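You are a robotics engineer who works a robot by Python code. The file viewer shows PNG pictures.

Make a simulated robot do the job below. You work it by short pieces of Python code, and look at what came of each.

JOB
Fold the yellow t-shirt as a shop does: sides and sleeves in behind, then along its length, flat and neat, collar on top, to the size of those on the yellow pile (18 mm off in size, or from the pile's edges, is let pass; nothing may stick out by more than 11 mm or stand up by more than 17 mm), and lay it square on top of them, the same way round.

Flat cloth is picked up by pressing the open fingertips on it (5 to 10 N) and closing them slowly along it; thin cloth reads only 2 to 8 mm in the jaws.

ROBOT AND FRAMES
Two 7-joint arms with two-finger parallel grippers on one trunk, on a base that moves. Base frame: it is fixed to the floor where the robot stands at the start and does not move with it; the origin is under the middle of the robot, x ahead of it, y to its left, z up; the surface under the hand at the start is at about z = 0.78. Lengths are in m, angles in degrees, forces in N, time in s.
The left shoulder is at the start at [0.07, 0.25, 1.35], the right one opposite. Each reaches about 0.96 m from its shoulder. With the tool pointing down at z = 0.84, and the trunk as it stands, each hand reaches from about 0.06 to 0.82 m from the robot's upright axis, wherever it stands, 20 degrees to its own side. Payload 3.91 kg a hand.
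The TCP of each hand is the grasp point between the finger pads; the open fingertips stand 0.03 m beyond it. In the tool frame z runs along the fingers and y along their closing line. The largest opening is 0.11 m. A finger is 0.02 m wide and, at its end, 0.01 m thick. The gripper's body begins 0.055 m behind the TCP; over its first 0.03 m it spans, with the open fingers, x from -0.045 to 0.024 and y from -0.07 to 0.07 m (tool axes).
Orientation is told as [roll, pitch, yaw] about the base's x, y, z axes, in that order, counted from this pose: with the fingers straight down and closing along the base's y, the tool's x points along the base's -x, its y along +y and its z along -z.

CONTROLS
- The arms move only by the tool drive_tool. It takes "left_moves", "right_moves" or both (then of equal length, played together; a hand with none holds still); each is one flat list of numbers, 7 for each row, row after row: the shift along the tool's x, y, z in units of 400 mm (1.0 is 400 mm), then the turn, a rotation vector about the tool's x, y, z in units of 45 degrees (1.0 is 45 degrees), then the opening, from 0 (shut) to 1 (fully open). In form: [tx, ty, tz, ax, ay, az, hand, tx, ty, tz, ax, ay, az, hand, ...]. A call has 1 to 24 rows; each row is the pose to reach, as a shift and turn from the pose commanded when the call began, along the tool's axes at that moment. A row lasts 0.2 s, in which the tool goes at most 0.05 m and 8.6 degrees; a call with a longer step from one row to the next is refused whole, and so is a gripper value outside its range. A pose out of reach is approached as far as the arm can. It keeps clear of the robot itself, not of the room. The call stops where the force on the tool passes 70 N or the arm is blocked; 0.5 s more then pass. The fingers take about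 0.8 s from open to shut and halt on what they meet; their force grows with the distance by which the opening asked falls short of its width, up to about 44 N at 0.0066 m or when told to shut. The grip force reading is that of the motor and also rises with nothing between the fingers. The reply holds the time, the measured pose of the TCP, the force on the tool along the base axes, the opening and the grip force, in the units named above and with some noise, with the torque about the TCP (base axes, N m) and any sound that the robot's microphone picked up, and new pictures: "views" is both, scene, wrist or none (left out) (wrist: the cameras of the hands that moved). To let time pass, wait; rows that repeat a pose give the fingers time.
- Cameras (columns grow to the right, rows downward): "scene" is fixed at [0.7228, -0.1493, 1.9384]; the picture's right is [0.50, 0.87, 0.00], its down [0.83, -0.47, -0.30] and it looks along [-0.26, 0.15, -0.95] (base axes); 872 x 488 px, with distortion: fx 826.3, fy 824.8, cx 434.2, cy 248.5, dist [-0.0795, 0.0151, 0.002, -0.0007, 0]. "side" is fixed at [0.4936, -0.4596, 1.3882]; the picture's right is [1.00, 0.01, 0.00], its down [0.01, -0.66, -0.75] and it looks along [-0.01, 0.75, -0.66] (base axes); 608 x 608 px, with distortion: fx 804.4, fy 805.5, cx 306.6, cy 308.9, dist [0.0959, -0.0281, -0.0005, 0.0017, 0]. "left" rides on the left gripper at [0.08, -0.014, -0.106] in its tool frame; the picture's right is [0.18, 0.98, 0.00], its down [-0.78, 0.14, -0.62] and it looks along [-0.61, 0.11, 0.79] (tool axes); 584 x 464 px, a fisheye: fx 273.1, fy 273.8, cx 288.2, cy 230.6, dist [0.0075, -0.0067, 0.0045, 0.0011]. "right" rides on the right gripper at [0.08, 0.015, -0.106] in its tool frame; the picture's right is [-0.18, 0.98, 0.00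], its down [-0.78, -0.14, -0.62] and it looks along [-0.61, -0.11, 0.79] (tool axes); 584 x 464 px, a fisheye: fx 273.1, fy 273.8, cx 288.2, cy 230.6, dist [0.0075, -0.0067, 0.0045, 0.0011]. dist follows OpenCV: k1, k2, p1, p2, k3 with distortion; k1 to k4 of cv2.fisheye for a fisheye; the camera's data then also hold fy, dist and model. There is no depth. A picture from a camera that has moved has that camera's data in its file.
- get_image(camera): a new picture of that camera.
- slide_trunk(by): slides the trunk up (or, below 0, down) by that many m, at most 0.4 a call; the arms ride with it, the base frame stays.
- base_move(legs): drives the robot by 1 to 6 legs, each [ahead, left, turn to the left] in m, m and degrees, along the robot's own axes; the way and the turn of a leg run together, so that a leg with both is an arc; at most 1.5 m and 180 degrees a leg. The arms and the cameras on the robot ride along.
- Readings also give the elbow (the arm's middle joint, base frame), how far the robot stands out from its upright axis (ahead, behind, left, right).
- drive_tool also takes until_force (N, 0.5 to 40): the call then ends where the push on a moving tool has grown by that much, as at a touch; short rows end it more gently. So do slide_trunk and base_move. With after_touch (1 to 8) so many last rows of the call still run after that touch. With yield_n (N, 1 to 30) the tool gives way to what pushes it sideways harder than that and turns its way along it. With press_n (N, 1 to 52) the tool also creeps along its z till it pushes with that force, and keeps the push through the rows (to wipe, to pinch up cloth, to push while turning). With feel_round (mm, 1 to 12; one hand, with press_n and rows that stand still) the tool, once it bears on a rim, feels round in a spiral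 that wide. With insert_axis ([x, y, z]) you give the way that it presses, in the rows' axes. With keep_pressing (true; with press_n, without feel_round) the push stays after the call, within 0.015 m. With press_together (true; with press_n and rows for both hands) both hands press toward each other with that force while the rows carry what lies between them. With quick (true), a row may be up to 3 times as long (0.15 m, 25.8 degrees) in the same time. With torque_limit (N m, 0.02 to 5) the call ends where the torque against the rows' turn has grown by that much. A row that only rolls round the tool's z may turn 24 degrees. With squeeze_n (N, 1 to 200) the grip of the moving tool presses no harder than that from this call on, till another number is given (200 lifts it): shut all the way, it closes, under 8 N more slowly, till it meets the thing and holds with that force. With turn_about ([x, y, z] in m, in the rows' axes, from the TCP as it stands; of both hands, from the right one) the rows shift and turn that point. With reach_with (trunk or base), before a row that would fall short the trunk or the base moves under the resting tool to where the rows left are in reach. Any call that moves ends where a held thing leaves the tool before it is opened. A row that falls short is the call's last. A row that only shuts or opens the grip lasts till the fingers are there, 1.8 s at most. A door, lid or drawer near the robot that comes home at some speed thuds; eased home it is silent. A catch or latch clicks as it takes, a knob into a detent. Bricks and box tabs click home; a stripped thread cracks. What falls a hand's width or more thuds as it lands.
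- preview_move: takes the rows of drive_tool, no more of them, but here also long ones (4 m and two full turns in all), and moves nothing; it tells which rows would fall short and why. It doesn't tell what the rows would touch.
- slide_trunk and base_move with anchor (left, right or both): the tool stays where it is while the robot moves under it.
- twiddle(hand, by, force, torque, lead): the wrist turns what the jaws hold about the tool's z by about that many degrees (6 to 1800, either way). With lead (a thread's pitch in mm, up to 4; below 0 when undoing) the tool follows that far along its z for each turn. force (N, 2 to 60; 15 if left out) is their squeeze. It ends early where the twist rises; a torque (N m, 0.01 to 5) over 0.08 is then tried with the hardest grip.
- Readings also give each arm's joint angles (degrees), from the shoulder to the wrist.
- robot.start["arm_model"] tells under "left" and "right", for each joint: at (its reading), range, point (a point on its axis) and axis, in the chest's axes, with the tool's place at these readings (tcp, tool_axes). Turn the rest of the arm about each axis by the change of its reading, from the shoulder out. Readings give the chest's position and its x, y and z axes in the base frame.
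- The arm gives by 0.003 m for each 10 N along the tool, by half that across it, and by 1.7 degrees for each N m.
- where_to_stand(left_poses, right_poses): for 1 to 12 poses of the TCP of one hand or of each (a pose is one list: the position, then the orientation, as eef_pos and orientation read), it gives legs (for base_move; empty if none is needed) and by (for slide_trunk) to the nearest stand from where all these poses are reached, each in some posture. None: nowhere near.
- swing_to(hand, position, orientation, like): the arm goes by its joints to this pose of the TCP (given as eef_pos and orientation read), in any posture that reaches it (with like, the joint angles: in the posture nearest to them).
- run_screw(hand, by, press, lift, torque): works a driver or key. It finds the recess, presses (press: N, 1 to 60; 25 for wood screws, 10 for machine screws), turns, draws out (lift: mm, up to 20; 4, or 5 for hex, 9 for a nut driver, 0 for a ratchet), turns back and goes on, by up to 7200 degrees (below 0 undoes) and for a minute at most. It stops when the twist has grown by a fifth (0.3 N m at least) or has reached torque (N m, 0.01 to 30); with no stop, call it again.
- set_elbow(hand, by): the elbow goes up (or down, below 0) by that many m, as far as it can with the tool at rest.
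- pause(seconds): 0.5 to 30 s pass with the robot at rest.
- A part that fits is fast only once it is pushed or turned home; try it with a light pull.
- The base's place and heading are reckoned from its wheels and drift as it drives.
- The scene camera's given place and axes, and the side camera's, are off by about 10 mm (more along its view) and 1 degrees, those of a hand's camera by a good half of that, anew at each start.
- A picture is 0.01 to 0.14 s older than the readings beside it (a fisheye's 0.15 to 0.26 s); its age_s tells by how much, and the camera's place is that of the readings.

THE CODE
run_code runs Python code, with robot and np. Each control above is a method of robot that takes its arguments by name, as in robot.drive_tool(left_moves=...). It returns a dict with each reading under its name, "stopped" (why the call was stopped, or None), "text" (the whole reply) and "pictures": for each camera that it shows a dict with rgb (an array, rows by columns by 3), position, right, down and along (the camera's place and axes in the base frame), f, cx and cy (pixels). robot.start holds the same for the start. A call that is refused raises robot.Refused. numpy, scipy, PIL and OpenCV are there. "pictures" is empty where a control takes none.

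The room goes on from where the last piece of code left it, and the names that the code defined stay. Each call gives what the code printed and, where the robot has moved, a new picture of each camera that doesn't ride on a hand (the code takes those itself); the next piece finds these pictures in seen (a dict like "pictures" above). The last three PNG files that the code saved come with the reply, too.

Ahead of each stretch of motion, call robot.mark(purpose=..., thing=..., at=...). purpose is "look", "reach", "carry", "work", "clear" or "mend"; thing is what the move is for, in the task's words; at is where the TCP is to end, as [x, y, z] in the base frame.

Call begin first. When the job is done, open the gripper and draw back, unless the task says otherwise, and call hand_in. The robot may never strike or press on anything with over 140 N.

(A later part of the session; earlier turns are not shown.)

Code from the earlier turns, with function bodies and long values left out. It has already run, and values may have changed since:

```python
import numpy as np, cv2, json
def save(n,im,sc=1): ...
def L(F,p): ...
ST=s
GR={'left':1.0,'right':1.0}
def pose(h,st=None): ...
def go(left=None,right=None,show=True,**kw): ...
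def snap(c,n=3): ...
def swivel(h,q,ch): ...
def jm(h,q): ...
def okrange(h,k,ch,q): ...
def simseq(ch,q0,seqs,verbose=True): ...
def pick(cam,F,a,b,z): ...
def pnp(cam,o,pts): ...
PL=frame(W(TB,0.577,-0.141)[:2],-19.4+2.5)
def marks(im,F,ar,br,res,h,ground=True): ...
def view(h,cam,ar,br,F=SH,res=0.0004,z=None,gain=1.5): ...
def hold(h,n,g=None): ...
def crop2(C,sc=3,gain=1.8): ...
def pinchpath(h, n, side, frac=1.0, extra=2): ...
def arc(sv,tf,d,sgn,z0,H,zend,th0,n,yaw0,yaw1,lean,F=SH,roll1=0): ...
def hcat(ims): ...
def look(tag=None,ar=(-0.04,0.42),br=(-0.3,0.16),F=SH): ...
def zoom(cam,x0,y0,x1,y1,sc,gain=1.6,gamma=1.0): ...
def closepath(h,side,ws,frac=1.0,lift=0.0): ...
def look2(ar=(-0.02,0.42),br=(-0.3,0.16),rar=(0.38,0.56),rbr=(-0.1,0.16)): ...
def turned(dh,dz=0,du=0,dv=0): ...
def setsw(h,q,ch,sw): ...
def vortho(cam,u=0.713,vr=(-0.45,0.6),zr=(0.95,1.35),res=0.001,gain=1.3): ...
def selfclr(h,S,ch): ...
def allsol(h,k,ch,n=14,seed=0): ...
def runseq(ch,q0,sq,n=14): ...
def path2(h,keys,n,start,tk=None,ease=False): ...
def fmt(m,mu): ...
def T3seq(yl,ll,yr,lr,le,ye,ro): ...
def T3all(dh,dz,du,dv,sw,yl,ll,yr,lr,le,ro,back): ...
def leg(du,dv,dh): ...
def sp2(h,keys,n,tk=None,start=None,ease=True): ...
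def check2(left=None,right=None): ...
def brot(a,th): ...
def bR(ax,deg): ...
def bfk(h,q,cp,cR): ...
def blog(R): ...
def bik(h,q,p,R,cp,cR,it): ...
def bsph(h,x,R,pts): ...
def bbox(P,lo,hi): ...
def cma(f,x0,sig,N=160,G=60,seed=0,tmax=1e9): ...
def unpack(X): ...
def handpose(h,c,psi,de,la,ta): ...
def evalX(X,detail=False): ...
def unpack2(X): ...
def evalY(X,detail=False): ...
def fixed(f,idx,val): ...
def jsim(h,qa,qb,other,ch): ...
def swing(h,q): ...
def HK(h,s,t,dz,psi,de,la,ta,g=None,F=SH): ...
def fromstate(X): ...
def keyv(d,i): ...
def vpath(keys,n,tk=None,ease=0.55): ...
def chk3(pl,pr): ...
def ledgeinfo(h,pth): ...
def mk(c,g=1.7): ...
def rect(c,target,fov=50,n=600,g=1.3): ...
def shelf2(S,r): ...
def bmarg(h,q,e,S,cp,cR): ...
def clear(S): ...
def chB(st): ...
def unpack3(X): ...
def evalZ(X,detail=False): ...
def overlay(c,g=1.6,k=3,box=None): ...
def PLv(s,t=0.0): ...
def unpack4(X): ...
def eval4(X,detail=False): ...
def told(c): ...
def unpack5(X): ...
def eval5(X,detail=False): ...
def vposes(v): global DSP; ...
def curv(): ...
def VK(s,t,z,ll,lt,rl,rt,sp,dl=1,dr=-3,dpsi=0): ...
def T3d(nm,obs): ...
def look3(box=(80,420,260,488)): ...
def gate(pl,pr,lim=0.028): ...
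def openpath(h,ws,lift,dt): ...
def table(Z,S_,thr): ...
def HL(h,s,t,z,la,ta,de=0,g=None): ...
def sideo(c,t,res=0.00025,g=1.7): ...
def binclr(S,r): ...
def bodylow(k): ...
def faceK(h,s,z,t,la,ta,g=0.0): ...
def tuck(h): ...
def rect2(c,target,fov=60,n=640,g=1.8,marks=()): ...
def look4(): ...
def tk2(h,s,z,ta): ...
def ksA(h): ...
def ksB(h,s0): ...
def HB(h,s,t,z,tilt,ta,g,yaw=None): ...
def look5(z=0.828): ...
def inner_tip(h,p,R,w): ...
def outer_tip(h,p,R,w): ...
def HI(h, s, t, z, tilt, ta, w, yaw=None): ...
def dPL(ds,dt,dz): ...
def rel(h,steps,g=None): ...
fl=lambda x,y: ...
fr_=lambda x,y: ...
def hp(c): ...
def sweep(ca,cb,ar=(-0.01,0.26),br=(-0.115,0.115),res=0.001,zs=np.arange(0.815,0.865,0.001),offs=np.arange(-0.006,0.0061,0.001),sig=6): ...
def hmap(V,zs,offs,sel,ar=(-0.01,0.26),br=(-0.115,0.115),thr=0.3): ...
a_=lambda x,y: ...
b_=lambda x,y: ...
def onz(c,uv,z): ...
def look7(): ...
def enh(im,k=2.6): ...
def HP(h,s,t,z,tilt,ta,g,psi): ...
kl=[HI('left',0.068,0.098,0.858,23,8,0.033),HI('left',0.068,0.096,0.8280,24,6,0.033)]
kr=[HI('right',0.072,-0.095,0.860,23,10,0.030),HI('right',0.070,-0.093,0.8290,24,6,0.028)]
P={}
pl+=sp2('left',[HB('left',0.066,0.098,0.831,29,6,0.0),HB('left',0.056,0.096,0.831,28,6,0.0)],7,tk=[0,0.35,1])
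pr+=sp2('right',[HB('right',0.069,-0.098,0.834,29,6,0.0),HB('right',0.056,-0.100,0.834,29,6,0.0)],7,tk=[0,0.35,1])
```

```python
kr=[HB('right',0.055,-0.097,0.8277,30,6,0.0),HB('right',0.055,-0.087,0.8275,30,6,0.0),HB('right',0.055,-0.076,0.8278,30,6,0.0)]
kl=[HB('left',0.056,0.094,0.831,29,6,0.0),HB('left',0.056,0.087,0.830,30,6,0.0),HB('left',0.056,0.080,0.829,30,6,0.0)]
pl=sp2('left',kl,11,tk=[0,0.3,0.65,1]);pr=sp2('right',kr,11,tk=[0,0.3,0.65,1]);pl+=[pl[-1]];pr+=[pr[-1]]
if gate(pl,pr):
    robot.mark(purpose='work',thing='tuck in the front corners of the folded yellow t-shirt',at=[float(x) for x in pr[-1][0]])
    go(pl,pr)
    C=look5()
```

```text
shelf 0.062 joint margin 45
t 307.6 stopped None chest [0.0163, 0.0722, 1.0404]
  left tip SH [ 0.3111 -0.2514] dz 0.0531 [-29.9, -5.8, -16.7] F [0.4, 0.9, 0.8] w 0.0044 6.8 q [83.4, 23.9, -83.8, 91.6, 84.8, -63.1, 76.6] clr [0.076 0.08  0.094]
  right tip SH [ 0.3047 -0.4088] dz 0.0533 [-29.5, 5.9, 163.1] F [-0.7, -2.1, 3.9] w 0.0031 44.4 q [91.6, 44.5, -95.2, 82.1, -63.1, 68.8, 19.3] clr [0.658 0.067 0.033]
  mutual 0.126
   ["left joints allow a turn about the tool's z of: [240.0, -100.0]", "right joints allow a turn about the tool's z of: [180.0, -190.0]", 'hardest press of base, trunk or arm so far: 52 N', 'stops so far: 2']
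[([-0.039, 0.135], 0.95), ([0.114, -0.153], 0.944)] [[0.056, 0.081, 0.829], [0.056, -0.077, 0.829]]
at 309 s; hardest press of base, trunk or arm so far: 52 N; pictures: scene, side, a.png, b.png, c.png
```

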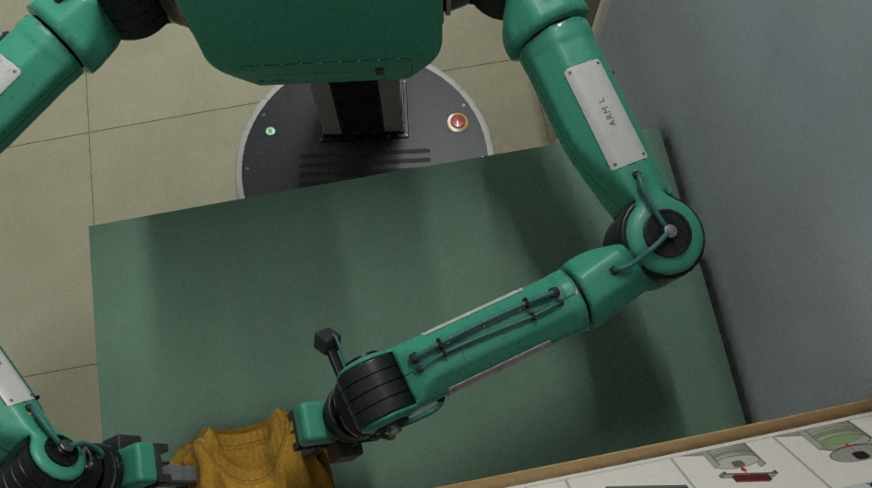

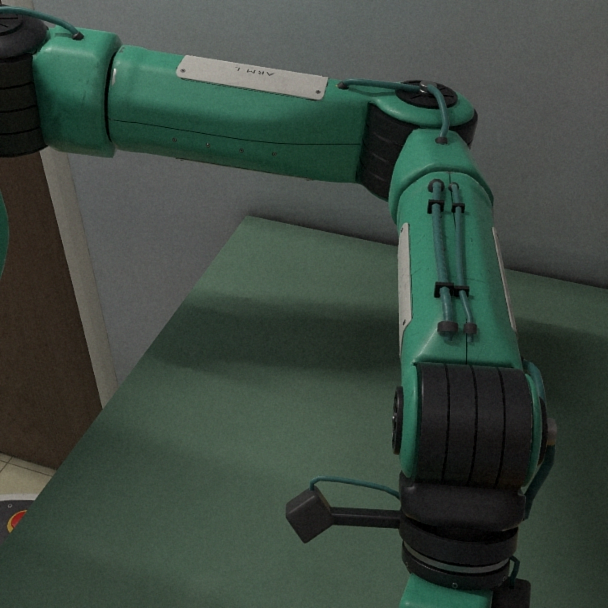

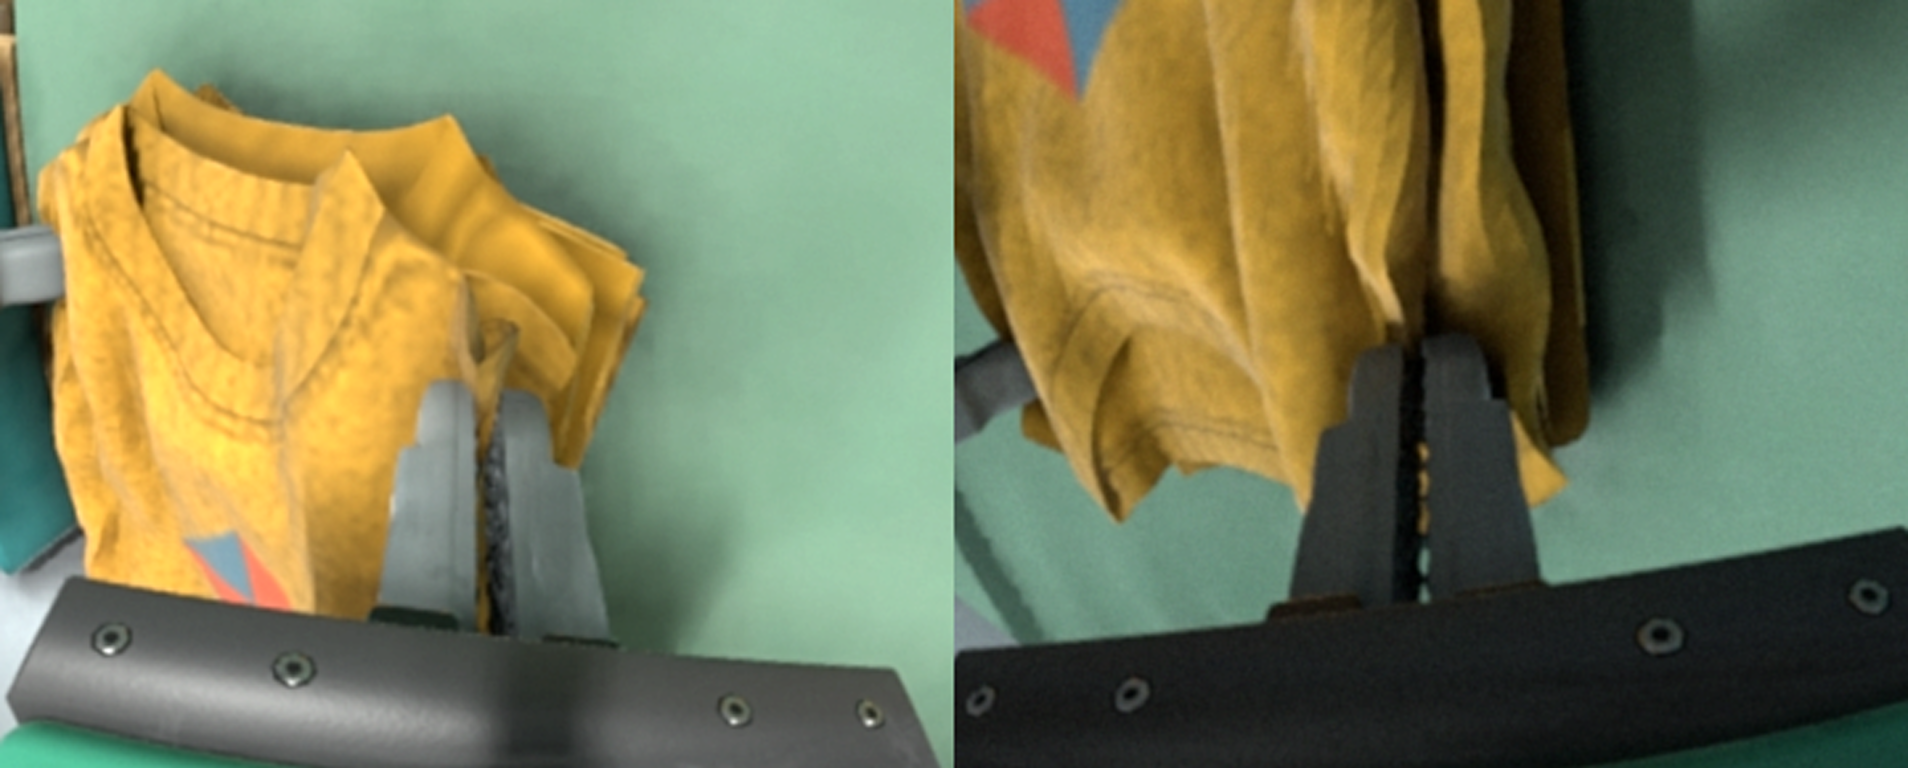

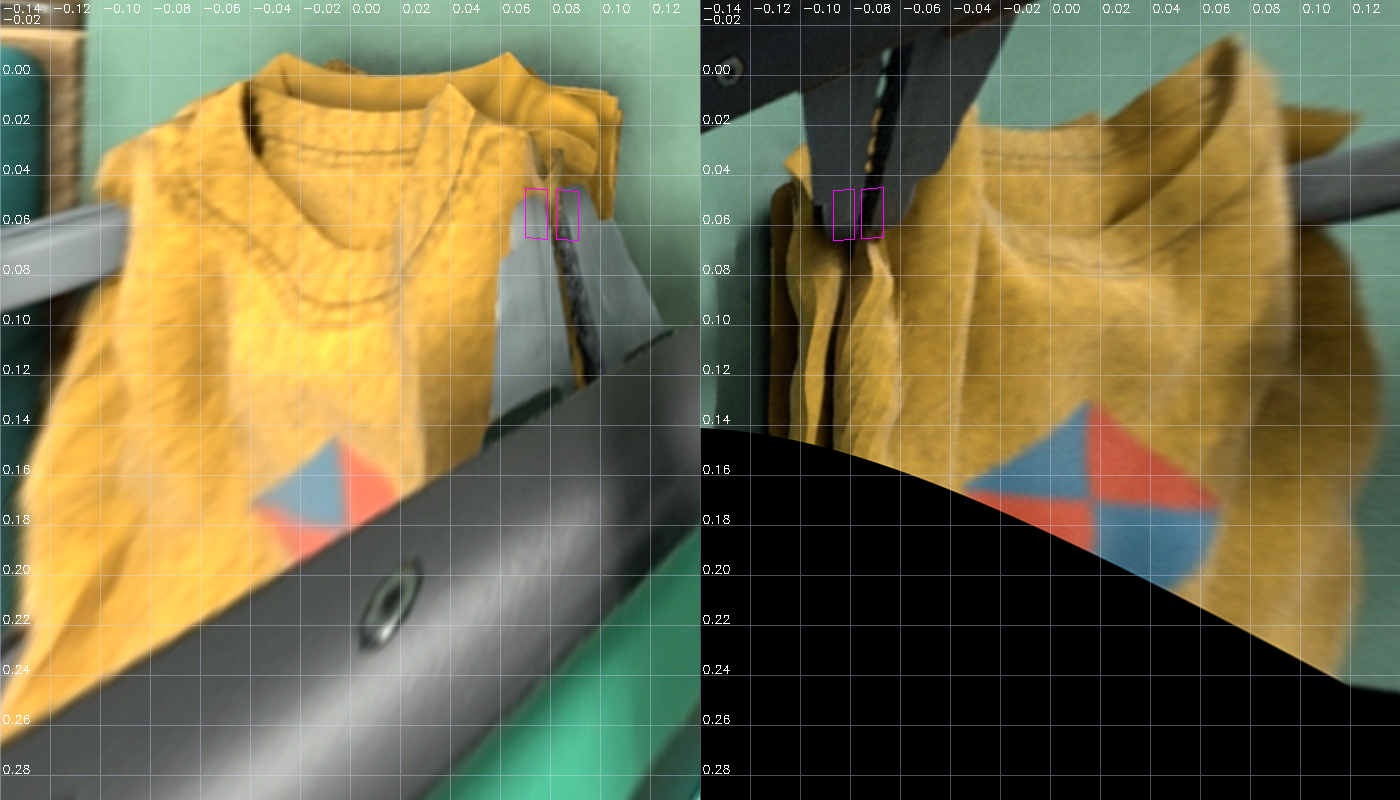

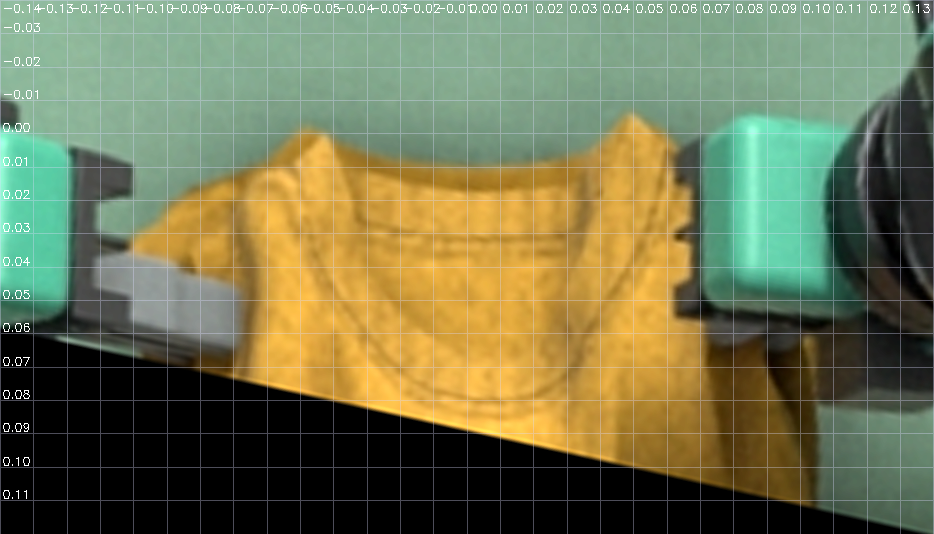

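```python
kr=[HB('right',0.055,-0.077,0.840,28,6,0.0),HB('right',0.054,-0.093,0.842,22,6,0.0),HB('right',0.055,-0.094,0.835,17,6,0.0)]
kl=[HB('left',0.056,0.082,0.831,28,6,0.0),HB('left',0.055,0.089,0.832,23,6,0.0),HB('left',0.055,0.089,0.830,19,6,0.0)]
pl=sp2('left',kl,11);pr=sp2('right',kr,11)
if gate(pl,pr):
    robot.mark(purpose='work',thing='smooth the top half of the folded yellow t-shirt',at=[float(x) for x in pr[-1][0]])
    go(pl,pr)
    C=look5()
```

```text
shelf 0.053 joint margin 43
t 311.3 stopped None chest [0.0166, 0.072, 1.0404]
  left tip SH [ 0.3112 -0.2435] dz 0.0540 [-19.1, -5.9, -17.0] F [0.6, 0.1, 0.5] w 0.0044 6.0 q [87.4, 20.1, -86.6, 88.7, 85.2, -72.5, 78.6] clr [0.103 0.071 0.109]
  right tip SH [ 0.304  -0.4246] dz 0.0576 [-17.5, 5.9, 163.1] F [-0.4, -0.5, 0.4] w 0.0031 43.8 q [96.6, 42.9, -99.5, 84.4, -72.0, 71.9, 26.4] clr [0.658 0.057 0.051]
  mutual 0.105
   ["left joints allow a turn about the tool's z of: [250.0, -90.0]", "right joints allow a turn about the tool's z of: [150.0, -200.0]", 'hardest press of base, trunk or arm so far: 52 N', 'stops so far: 2']
[([-0.04, 0.118], 0.959), ([0.112, -0.144], 0.962)] [[0.055, 0.088, 0.83], [0.055, -0.093, 0.833]]
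at 311 s; hardest press of base, trunk or arm so far: 52 N; pictures: scene, side, a.png, b.png, c.png
```

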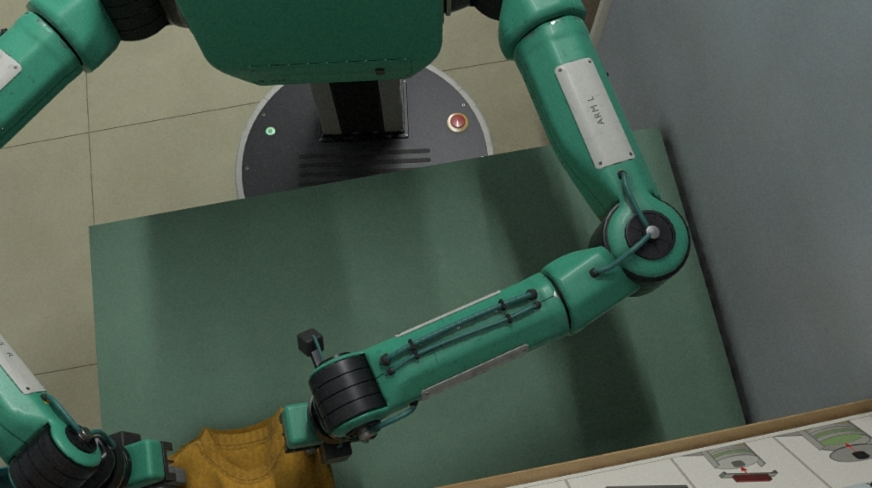

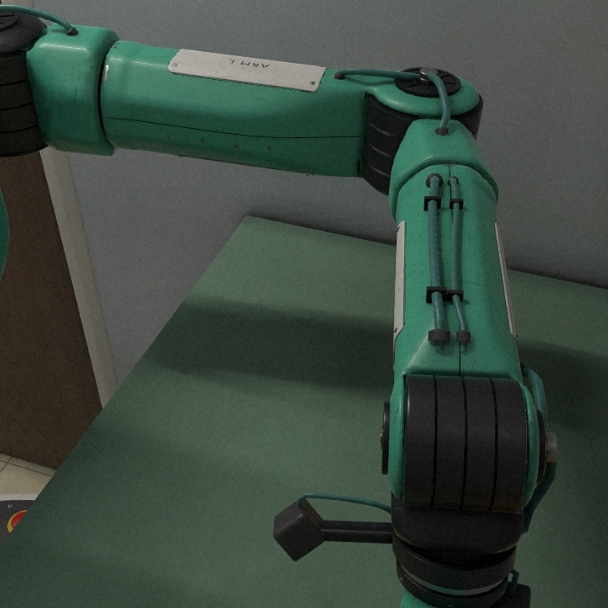

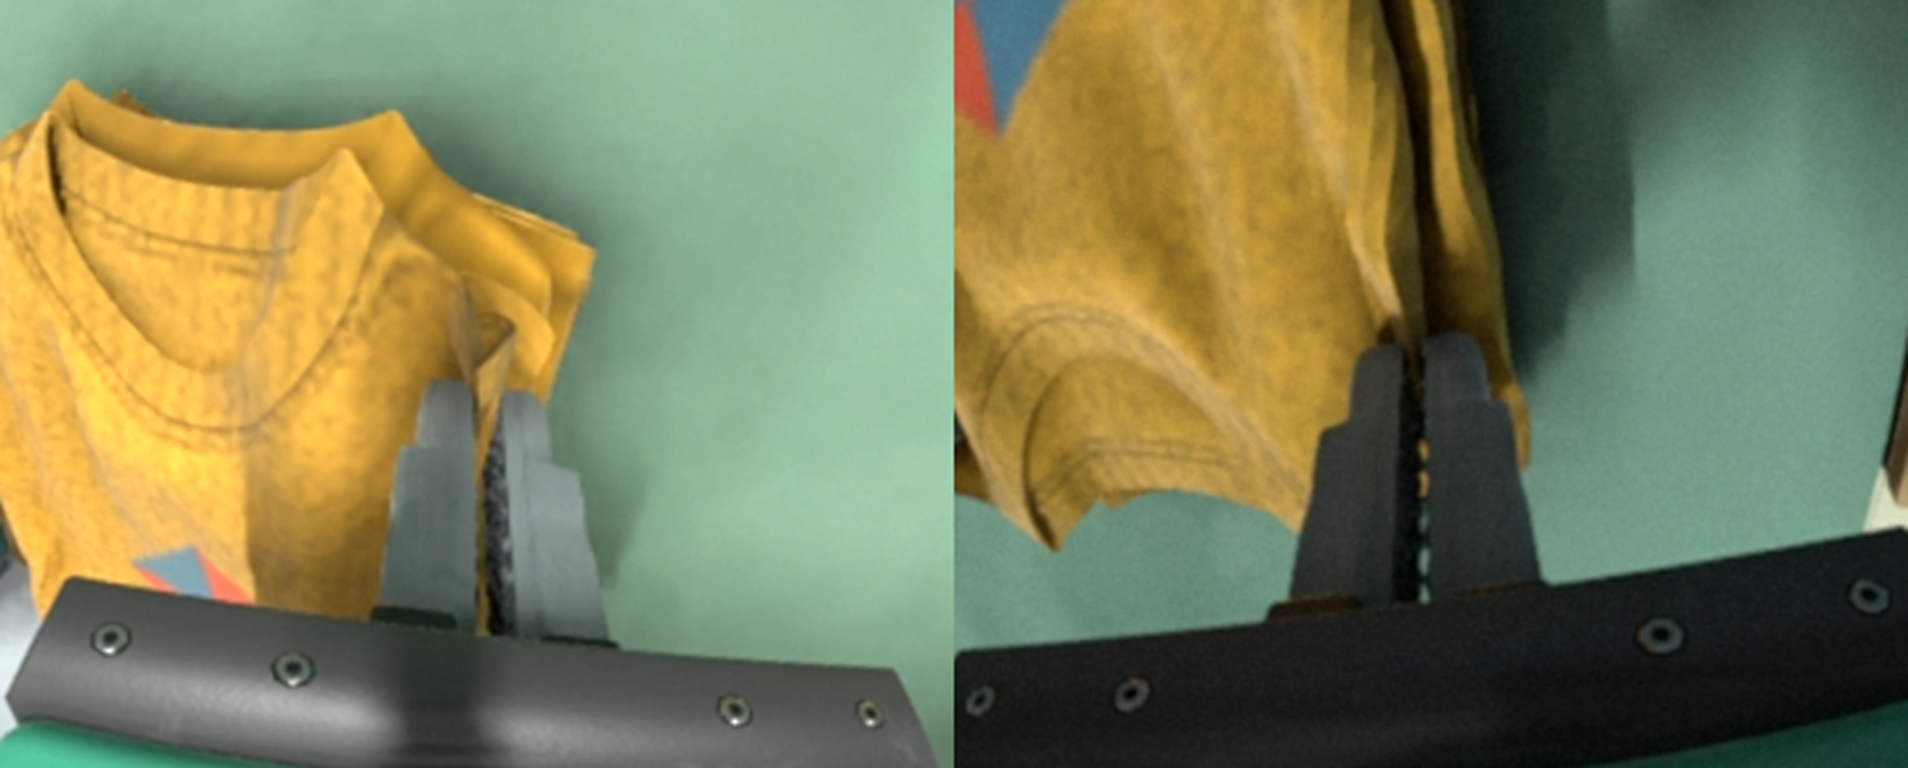

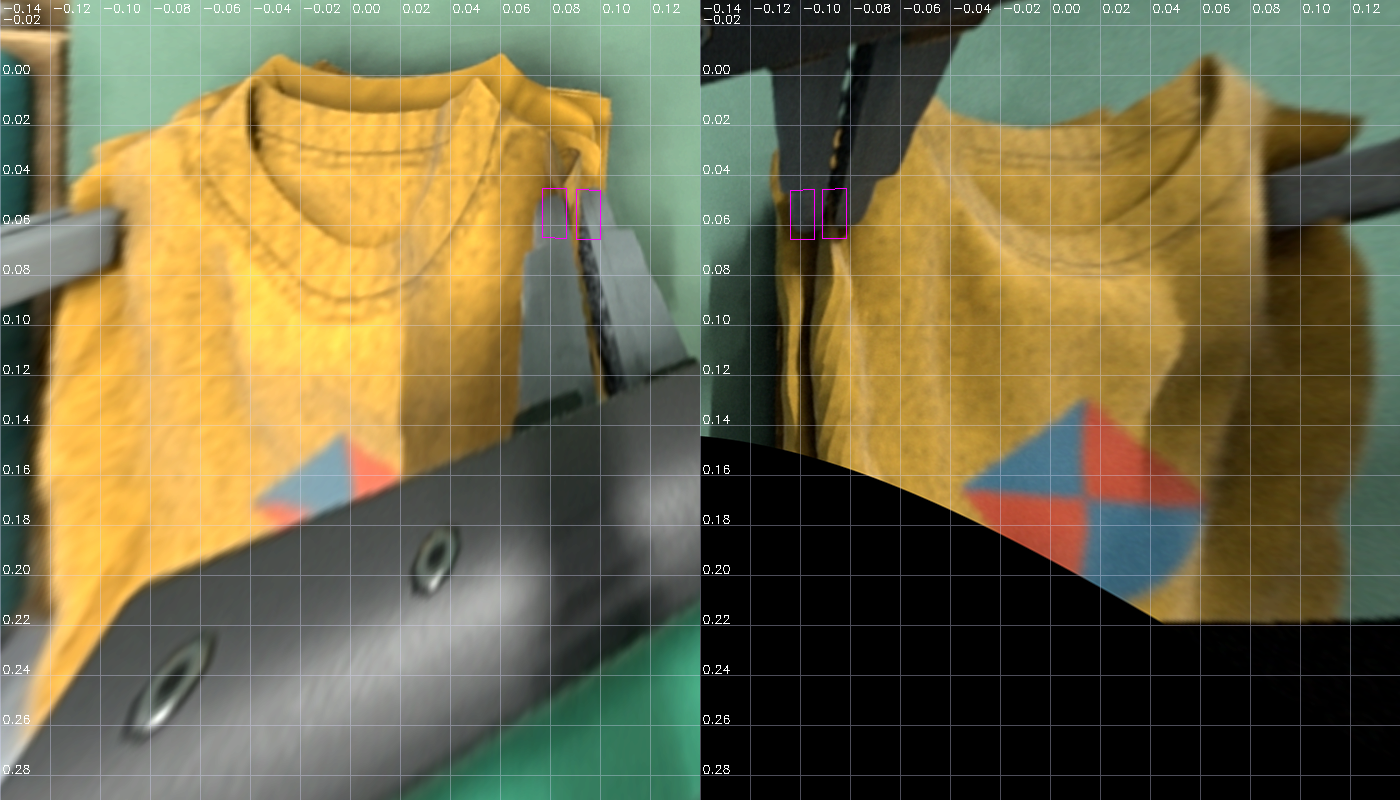

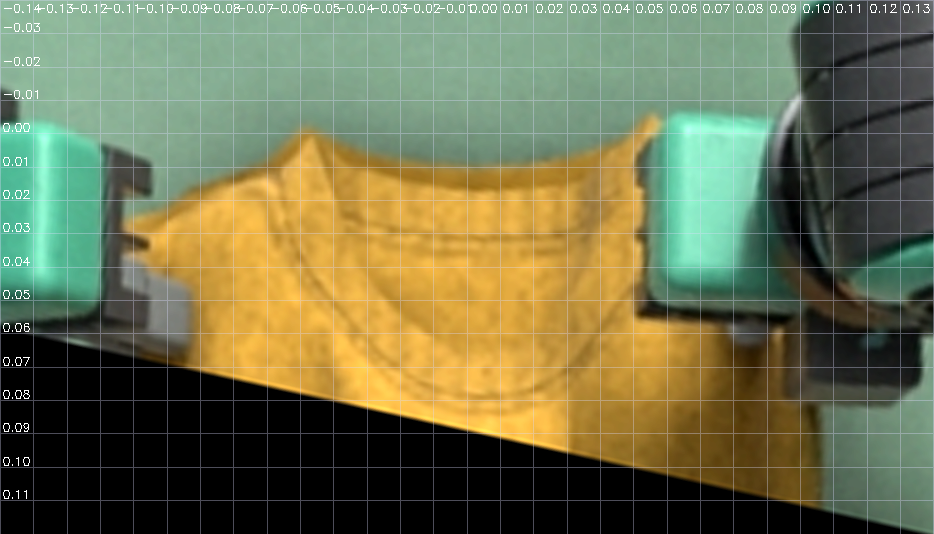

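```python
out={}
for h,sg in(('left',1),('right',-1)):
    p,R=pose(h);q=inner_tip(h,p,R,0.004);s0,t0=L(PL,q);tl=19 if h=='left' else 17
    a=[HI(h,s0,t0-sg*0.001,q[2]+dz,tl,6,w) for w,dz in((0.008,0),(0.012,0.0005),(0.014,0.001),(0.014,0.002))]
    k1=HB(h,s0-0.001,t0+sg*0.013,q[2]+0.028,tl,6,0.015)
    k2=HB(h,0.075,0.122,0.885,20,12,0.015) if h=='left' else HB(h,0.09,-0.118,0.885,20,24,0.015)
    out[h]=a+sp2(h,[k1,k2],8,tk=[0,0.5,1],start=a[-1])
chk3(out['left'],out['right'])
def look8():
    C=look5()
    save('a.png',np.clip(np.hstack([C['left']['rgb'][20:330,80:440],C['right']['rgb'][0:310,100:460]])*1.9,0,255).astype(np.uint8),2.65)
    return C
if gate(out['left'],out['right'],0.032):
    robot.mark(purpose='clear',thing='yellow t-shirt on the pile',at=[float(x) for x in out['left'][-1][0]])
    go(out['left'],out['right'])
    C=look8()
```

```text
left step 0.011 1.9 err 0.000 wall/ledge/table [0.071 0.055 0.106] q [ 91.  25. -85.  92.  84. -73.  77.]
right step 0.011 5.7 err 0.000 wall/ledge/table [0.658 0.042 0.046] q [ 97.  48. -96.  87. -77.  60.  21.]
mutual 0.106
   left jm 40 el 87 self 0.088 dq 1
   right jm 40 el 82 self 0.126 dq 4
   side cam 0.262
shelf 0.042 joint margin 40
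t 314.2 stopped None chest [0.0165, 0.072, 1.04]
  left tip SH [ 0.3321 -0.2109] dz 0.1090 [-20.1, -12.1, -16.9] F [0.1, -0.2, -0.4] w 0.0152 0.2 q [91.9, 25.1, -85.2, 93.0, 84.1, -73.3, 77.7] clr [0.069 0.061 0.164]
  right tip SH [ 0.3363 -0.4513] dz 0.1090 [-19.7, 23.9, 162.9] F [-0.4, -0.2, -0.3] w 0.0143 0.1 q [98.5, 48.9, -97.2, 88.5, -76.9, 59.5, 22.1] clr [0.658 0.041 0.074]
  mutual 0.171
   ["left joints allow a turn about the tool's z of: [250.0, -90.0]", "right joints allow a turn about the tool's z of: [150.0, -190.0]", 'hardest press of base, trunk or arm so far: 52 N', 'stops so far: 2']
[([-0.034, 0.153], 1.002), ([0.104, -0.175], 1.023)] [[0.075, 0.122, 0.885], [0.089, -0.118, 0.885]]
at 314 s; hardest press of base, trunk or arm so far: 52 N; pictures: scene, side, b.png, c.png, a.png
```

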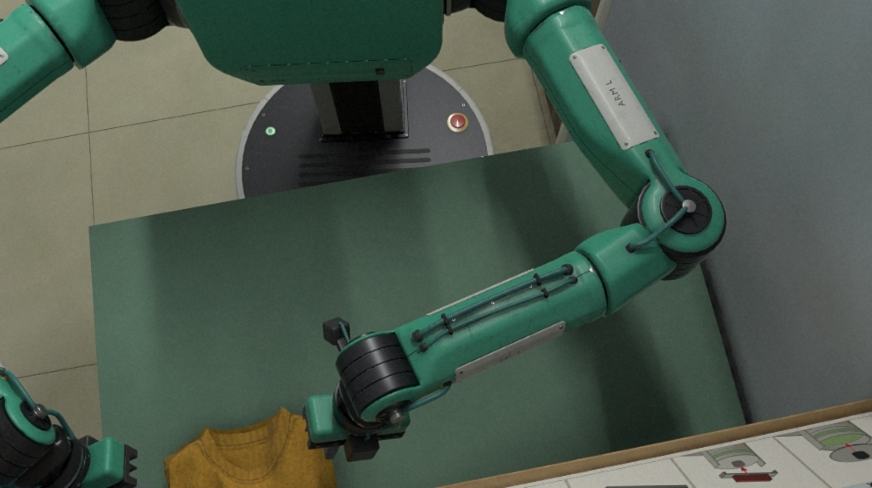

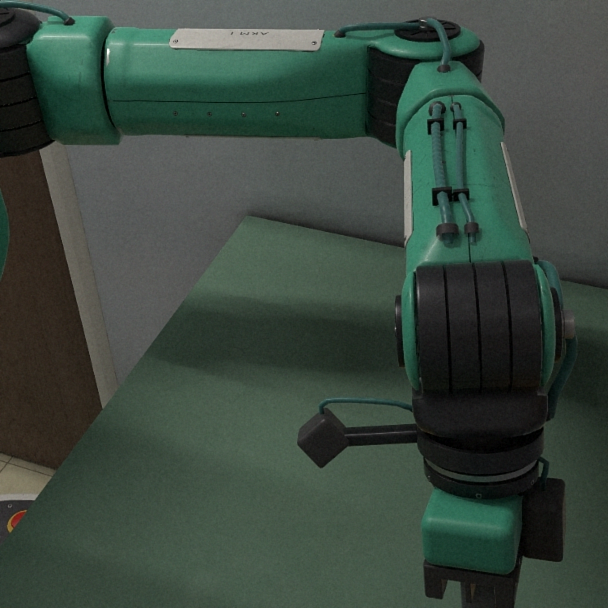

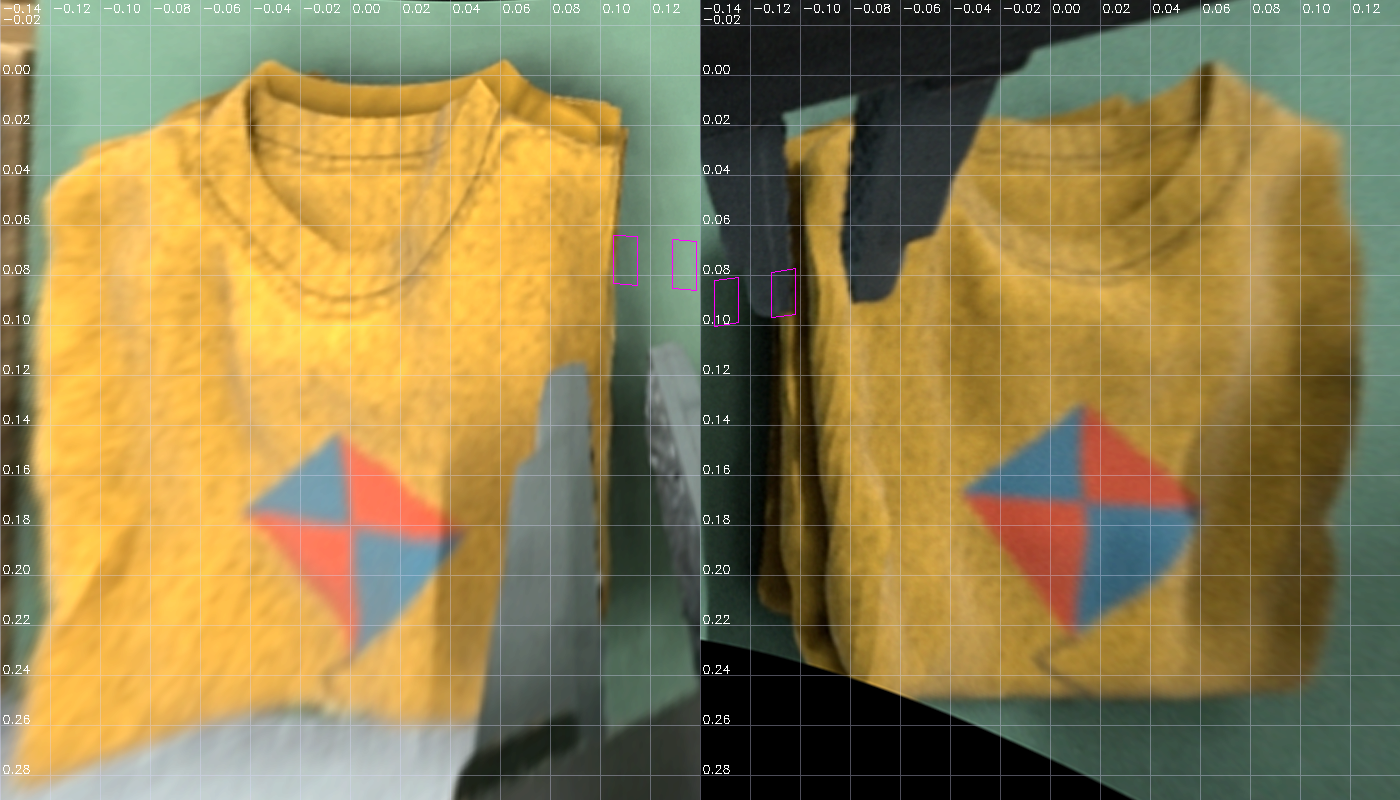

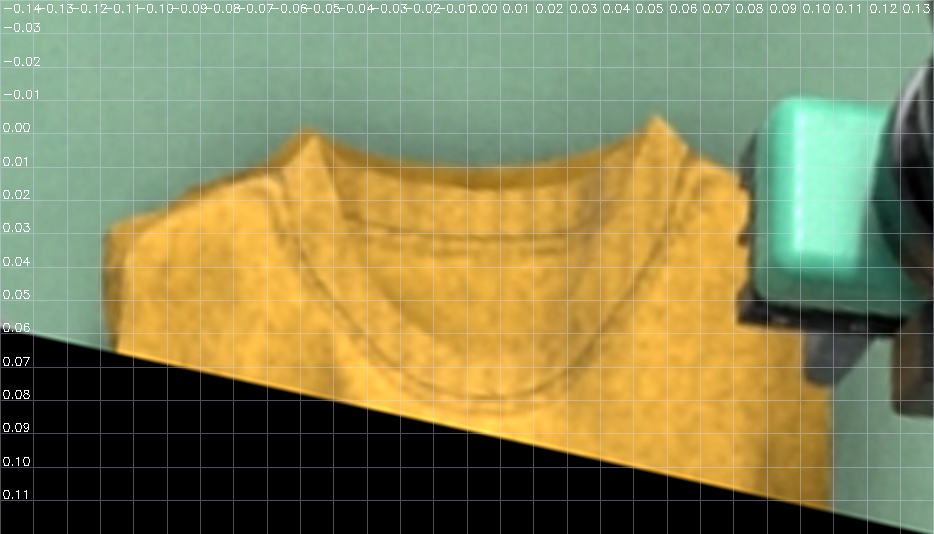

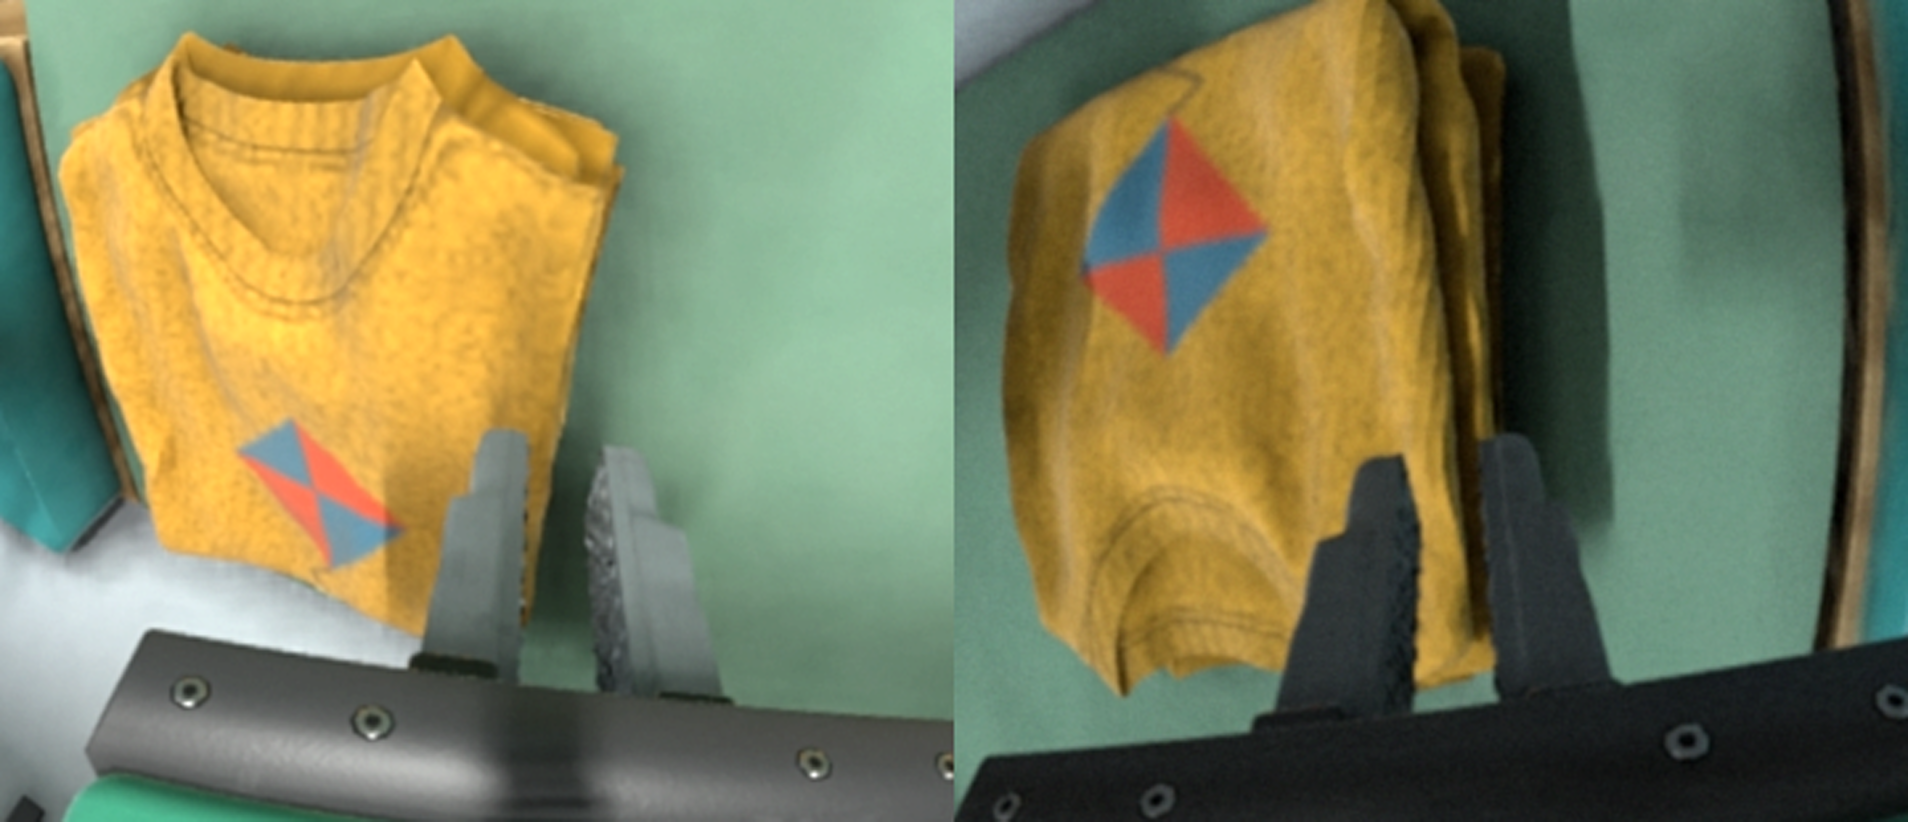

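```python
Sl=snap('left',14);Sr=snap('right',14);Sc=snap('scene',10)
save('a.png',np.clip(Sl['rgb'][20:170,95:325]*1.75,0,255).astype(np.uint8),8)
save('b.png',np.clip(Sc['rgb'][395:488,150:350]*2.0,0,255).astype(np.uint8),8)
V,zs,offs=sweep(Sl,Sr)
sc=[float(V[i].max(0).mean()) for i in range(len(offs))];i=int(np.argmax(sc));print(offs[i],np.round(sc,3))
im,Z,Sx=hmap(V,zs,offs,slice(max(i-1,0),i+2))
save('c.png',im)
```

```text
-0.003 [0.266 0.279 0.297 0.305 0.295 0.278 0.266 0.261 0.26  0.262 0.262 0.261 0.26 ]
at 314 s; hardest press of base, trunk or arm so far: 52 N; pictures: a.png, b.png, c.png
```

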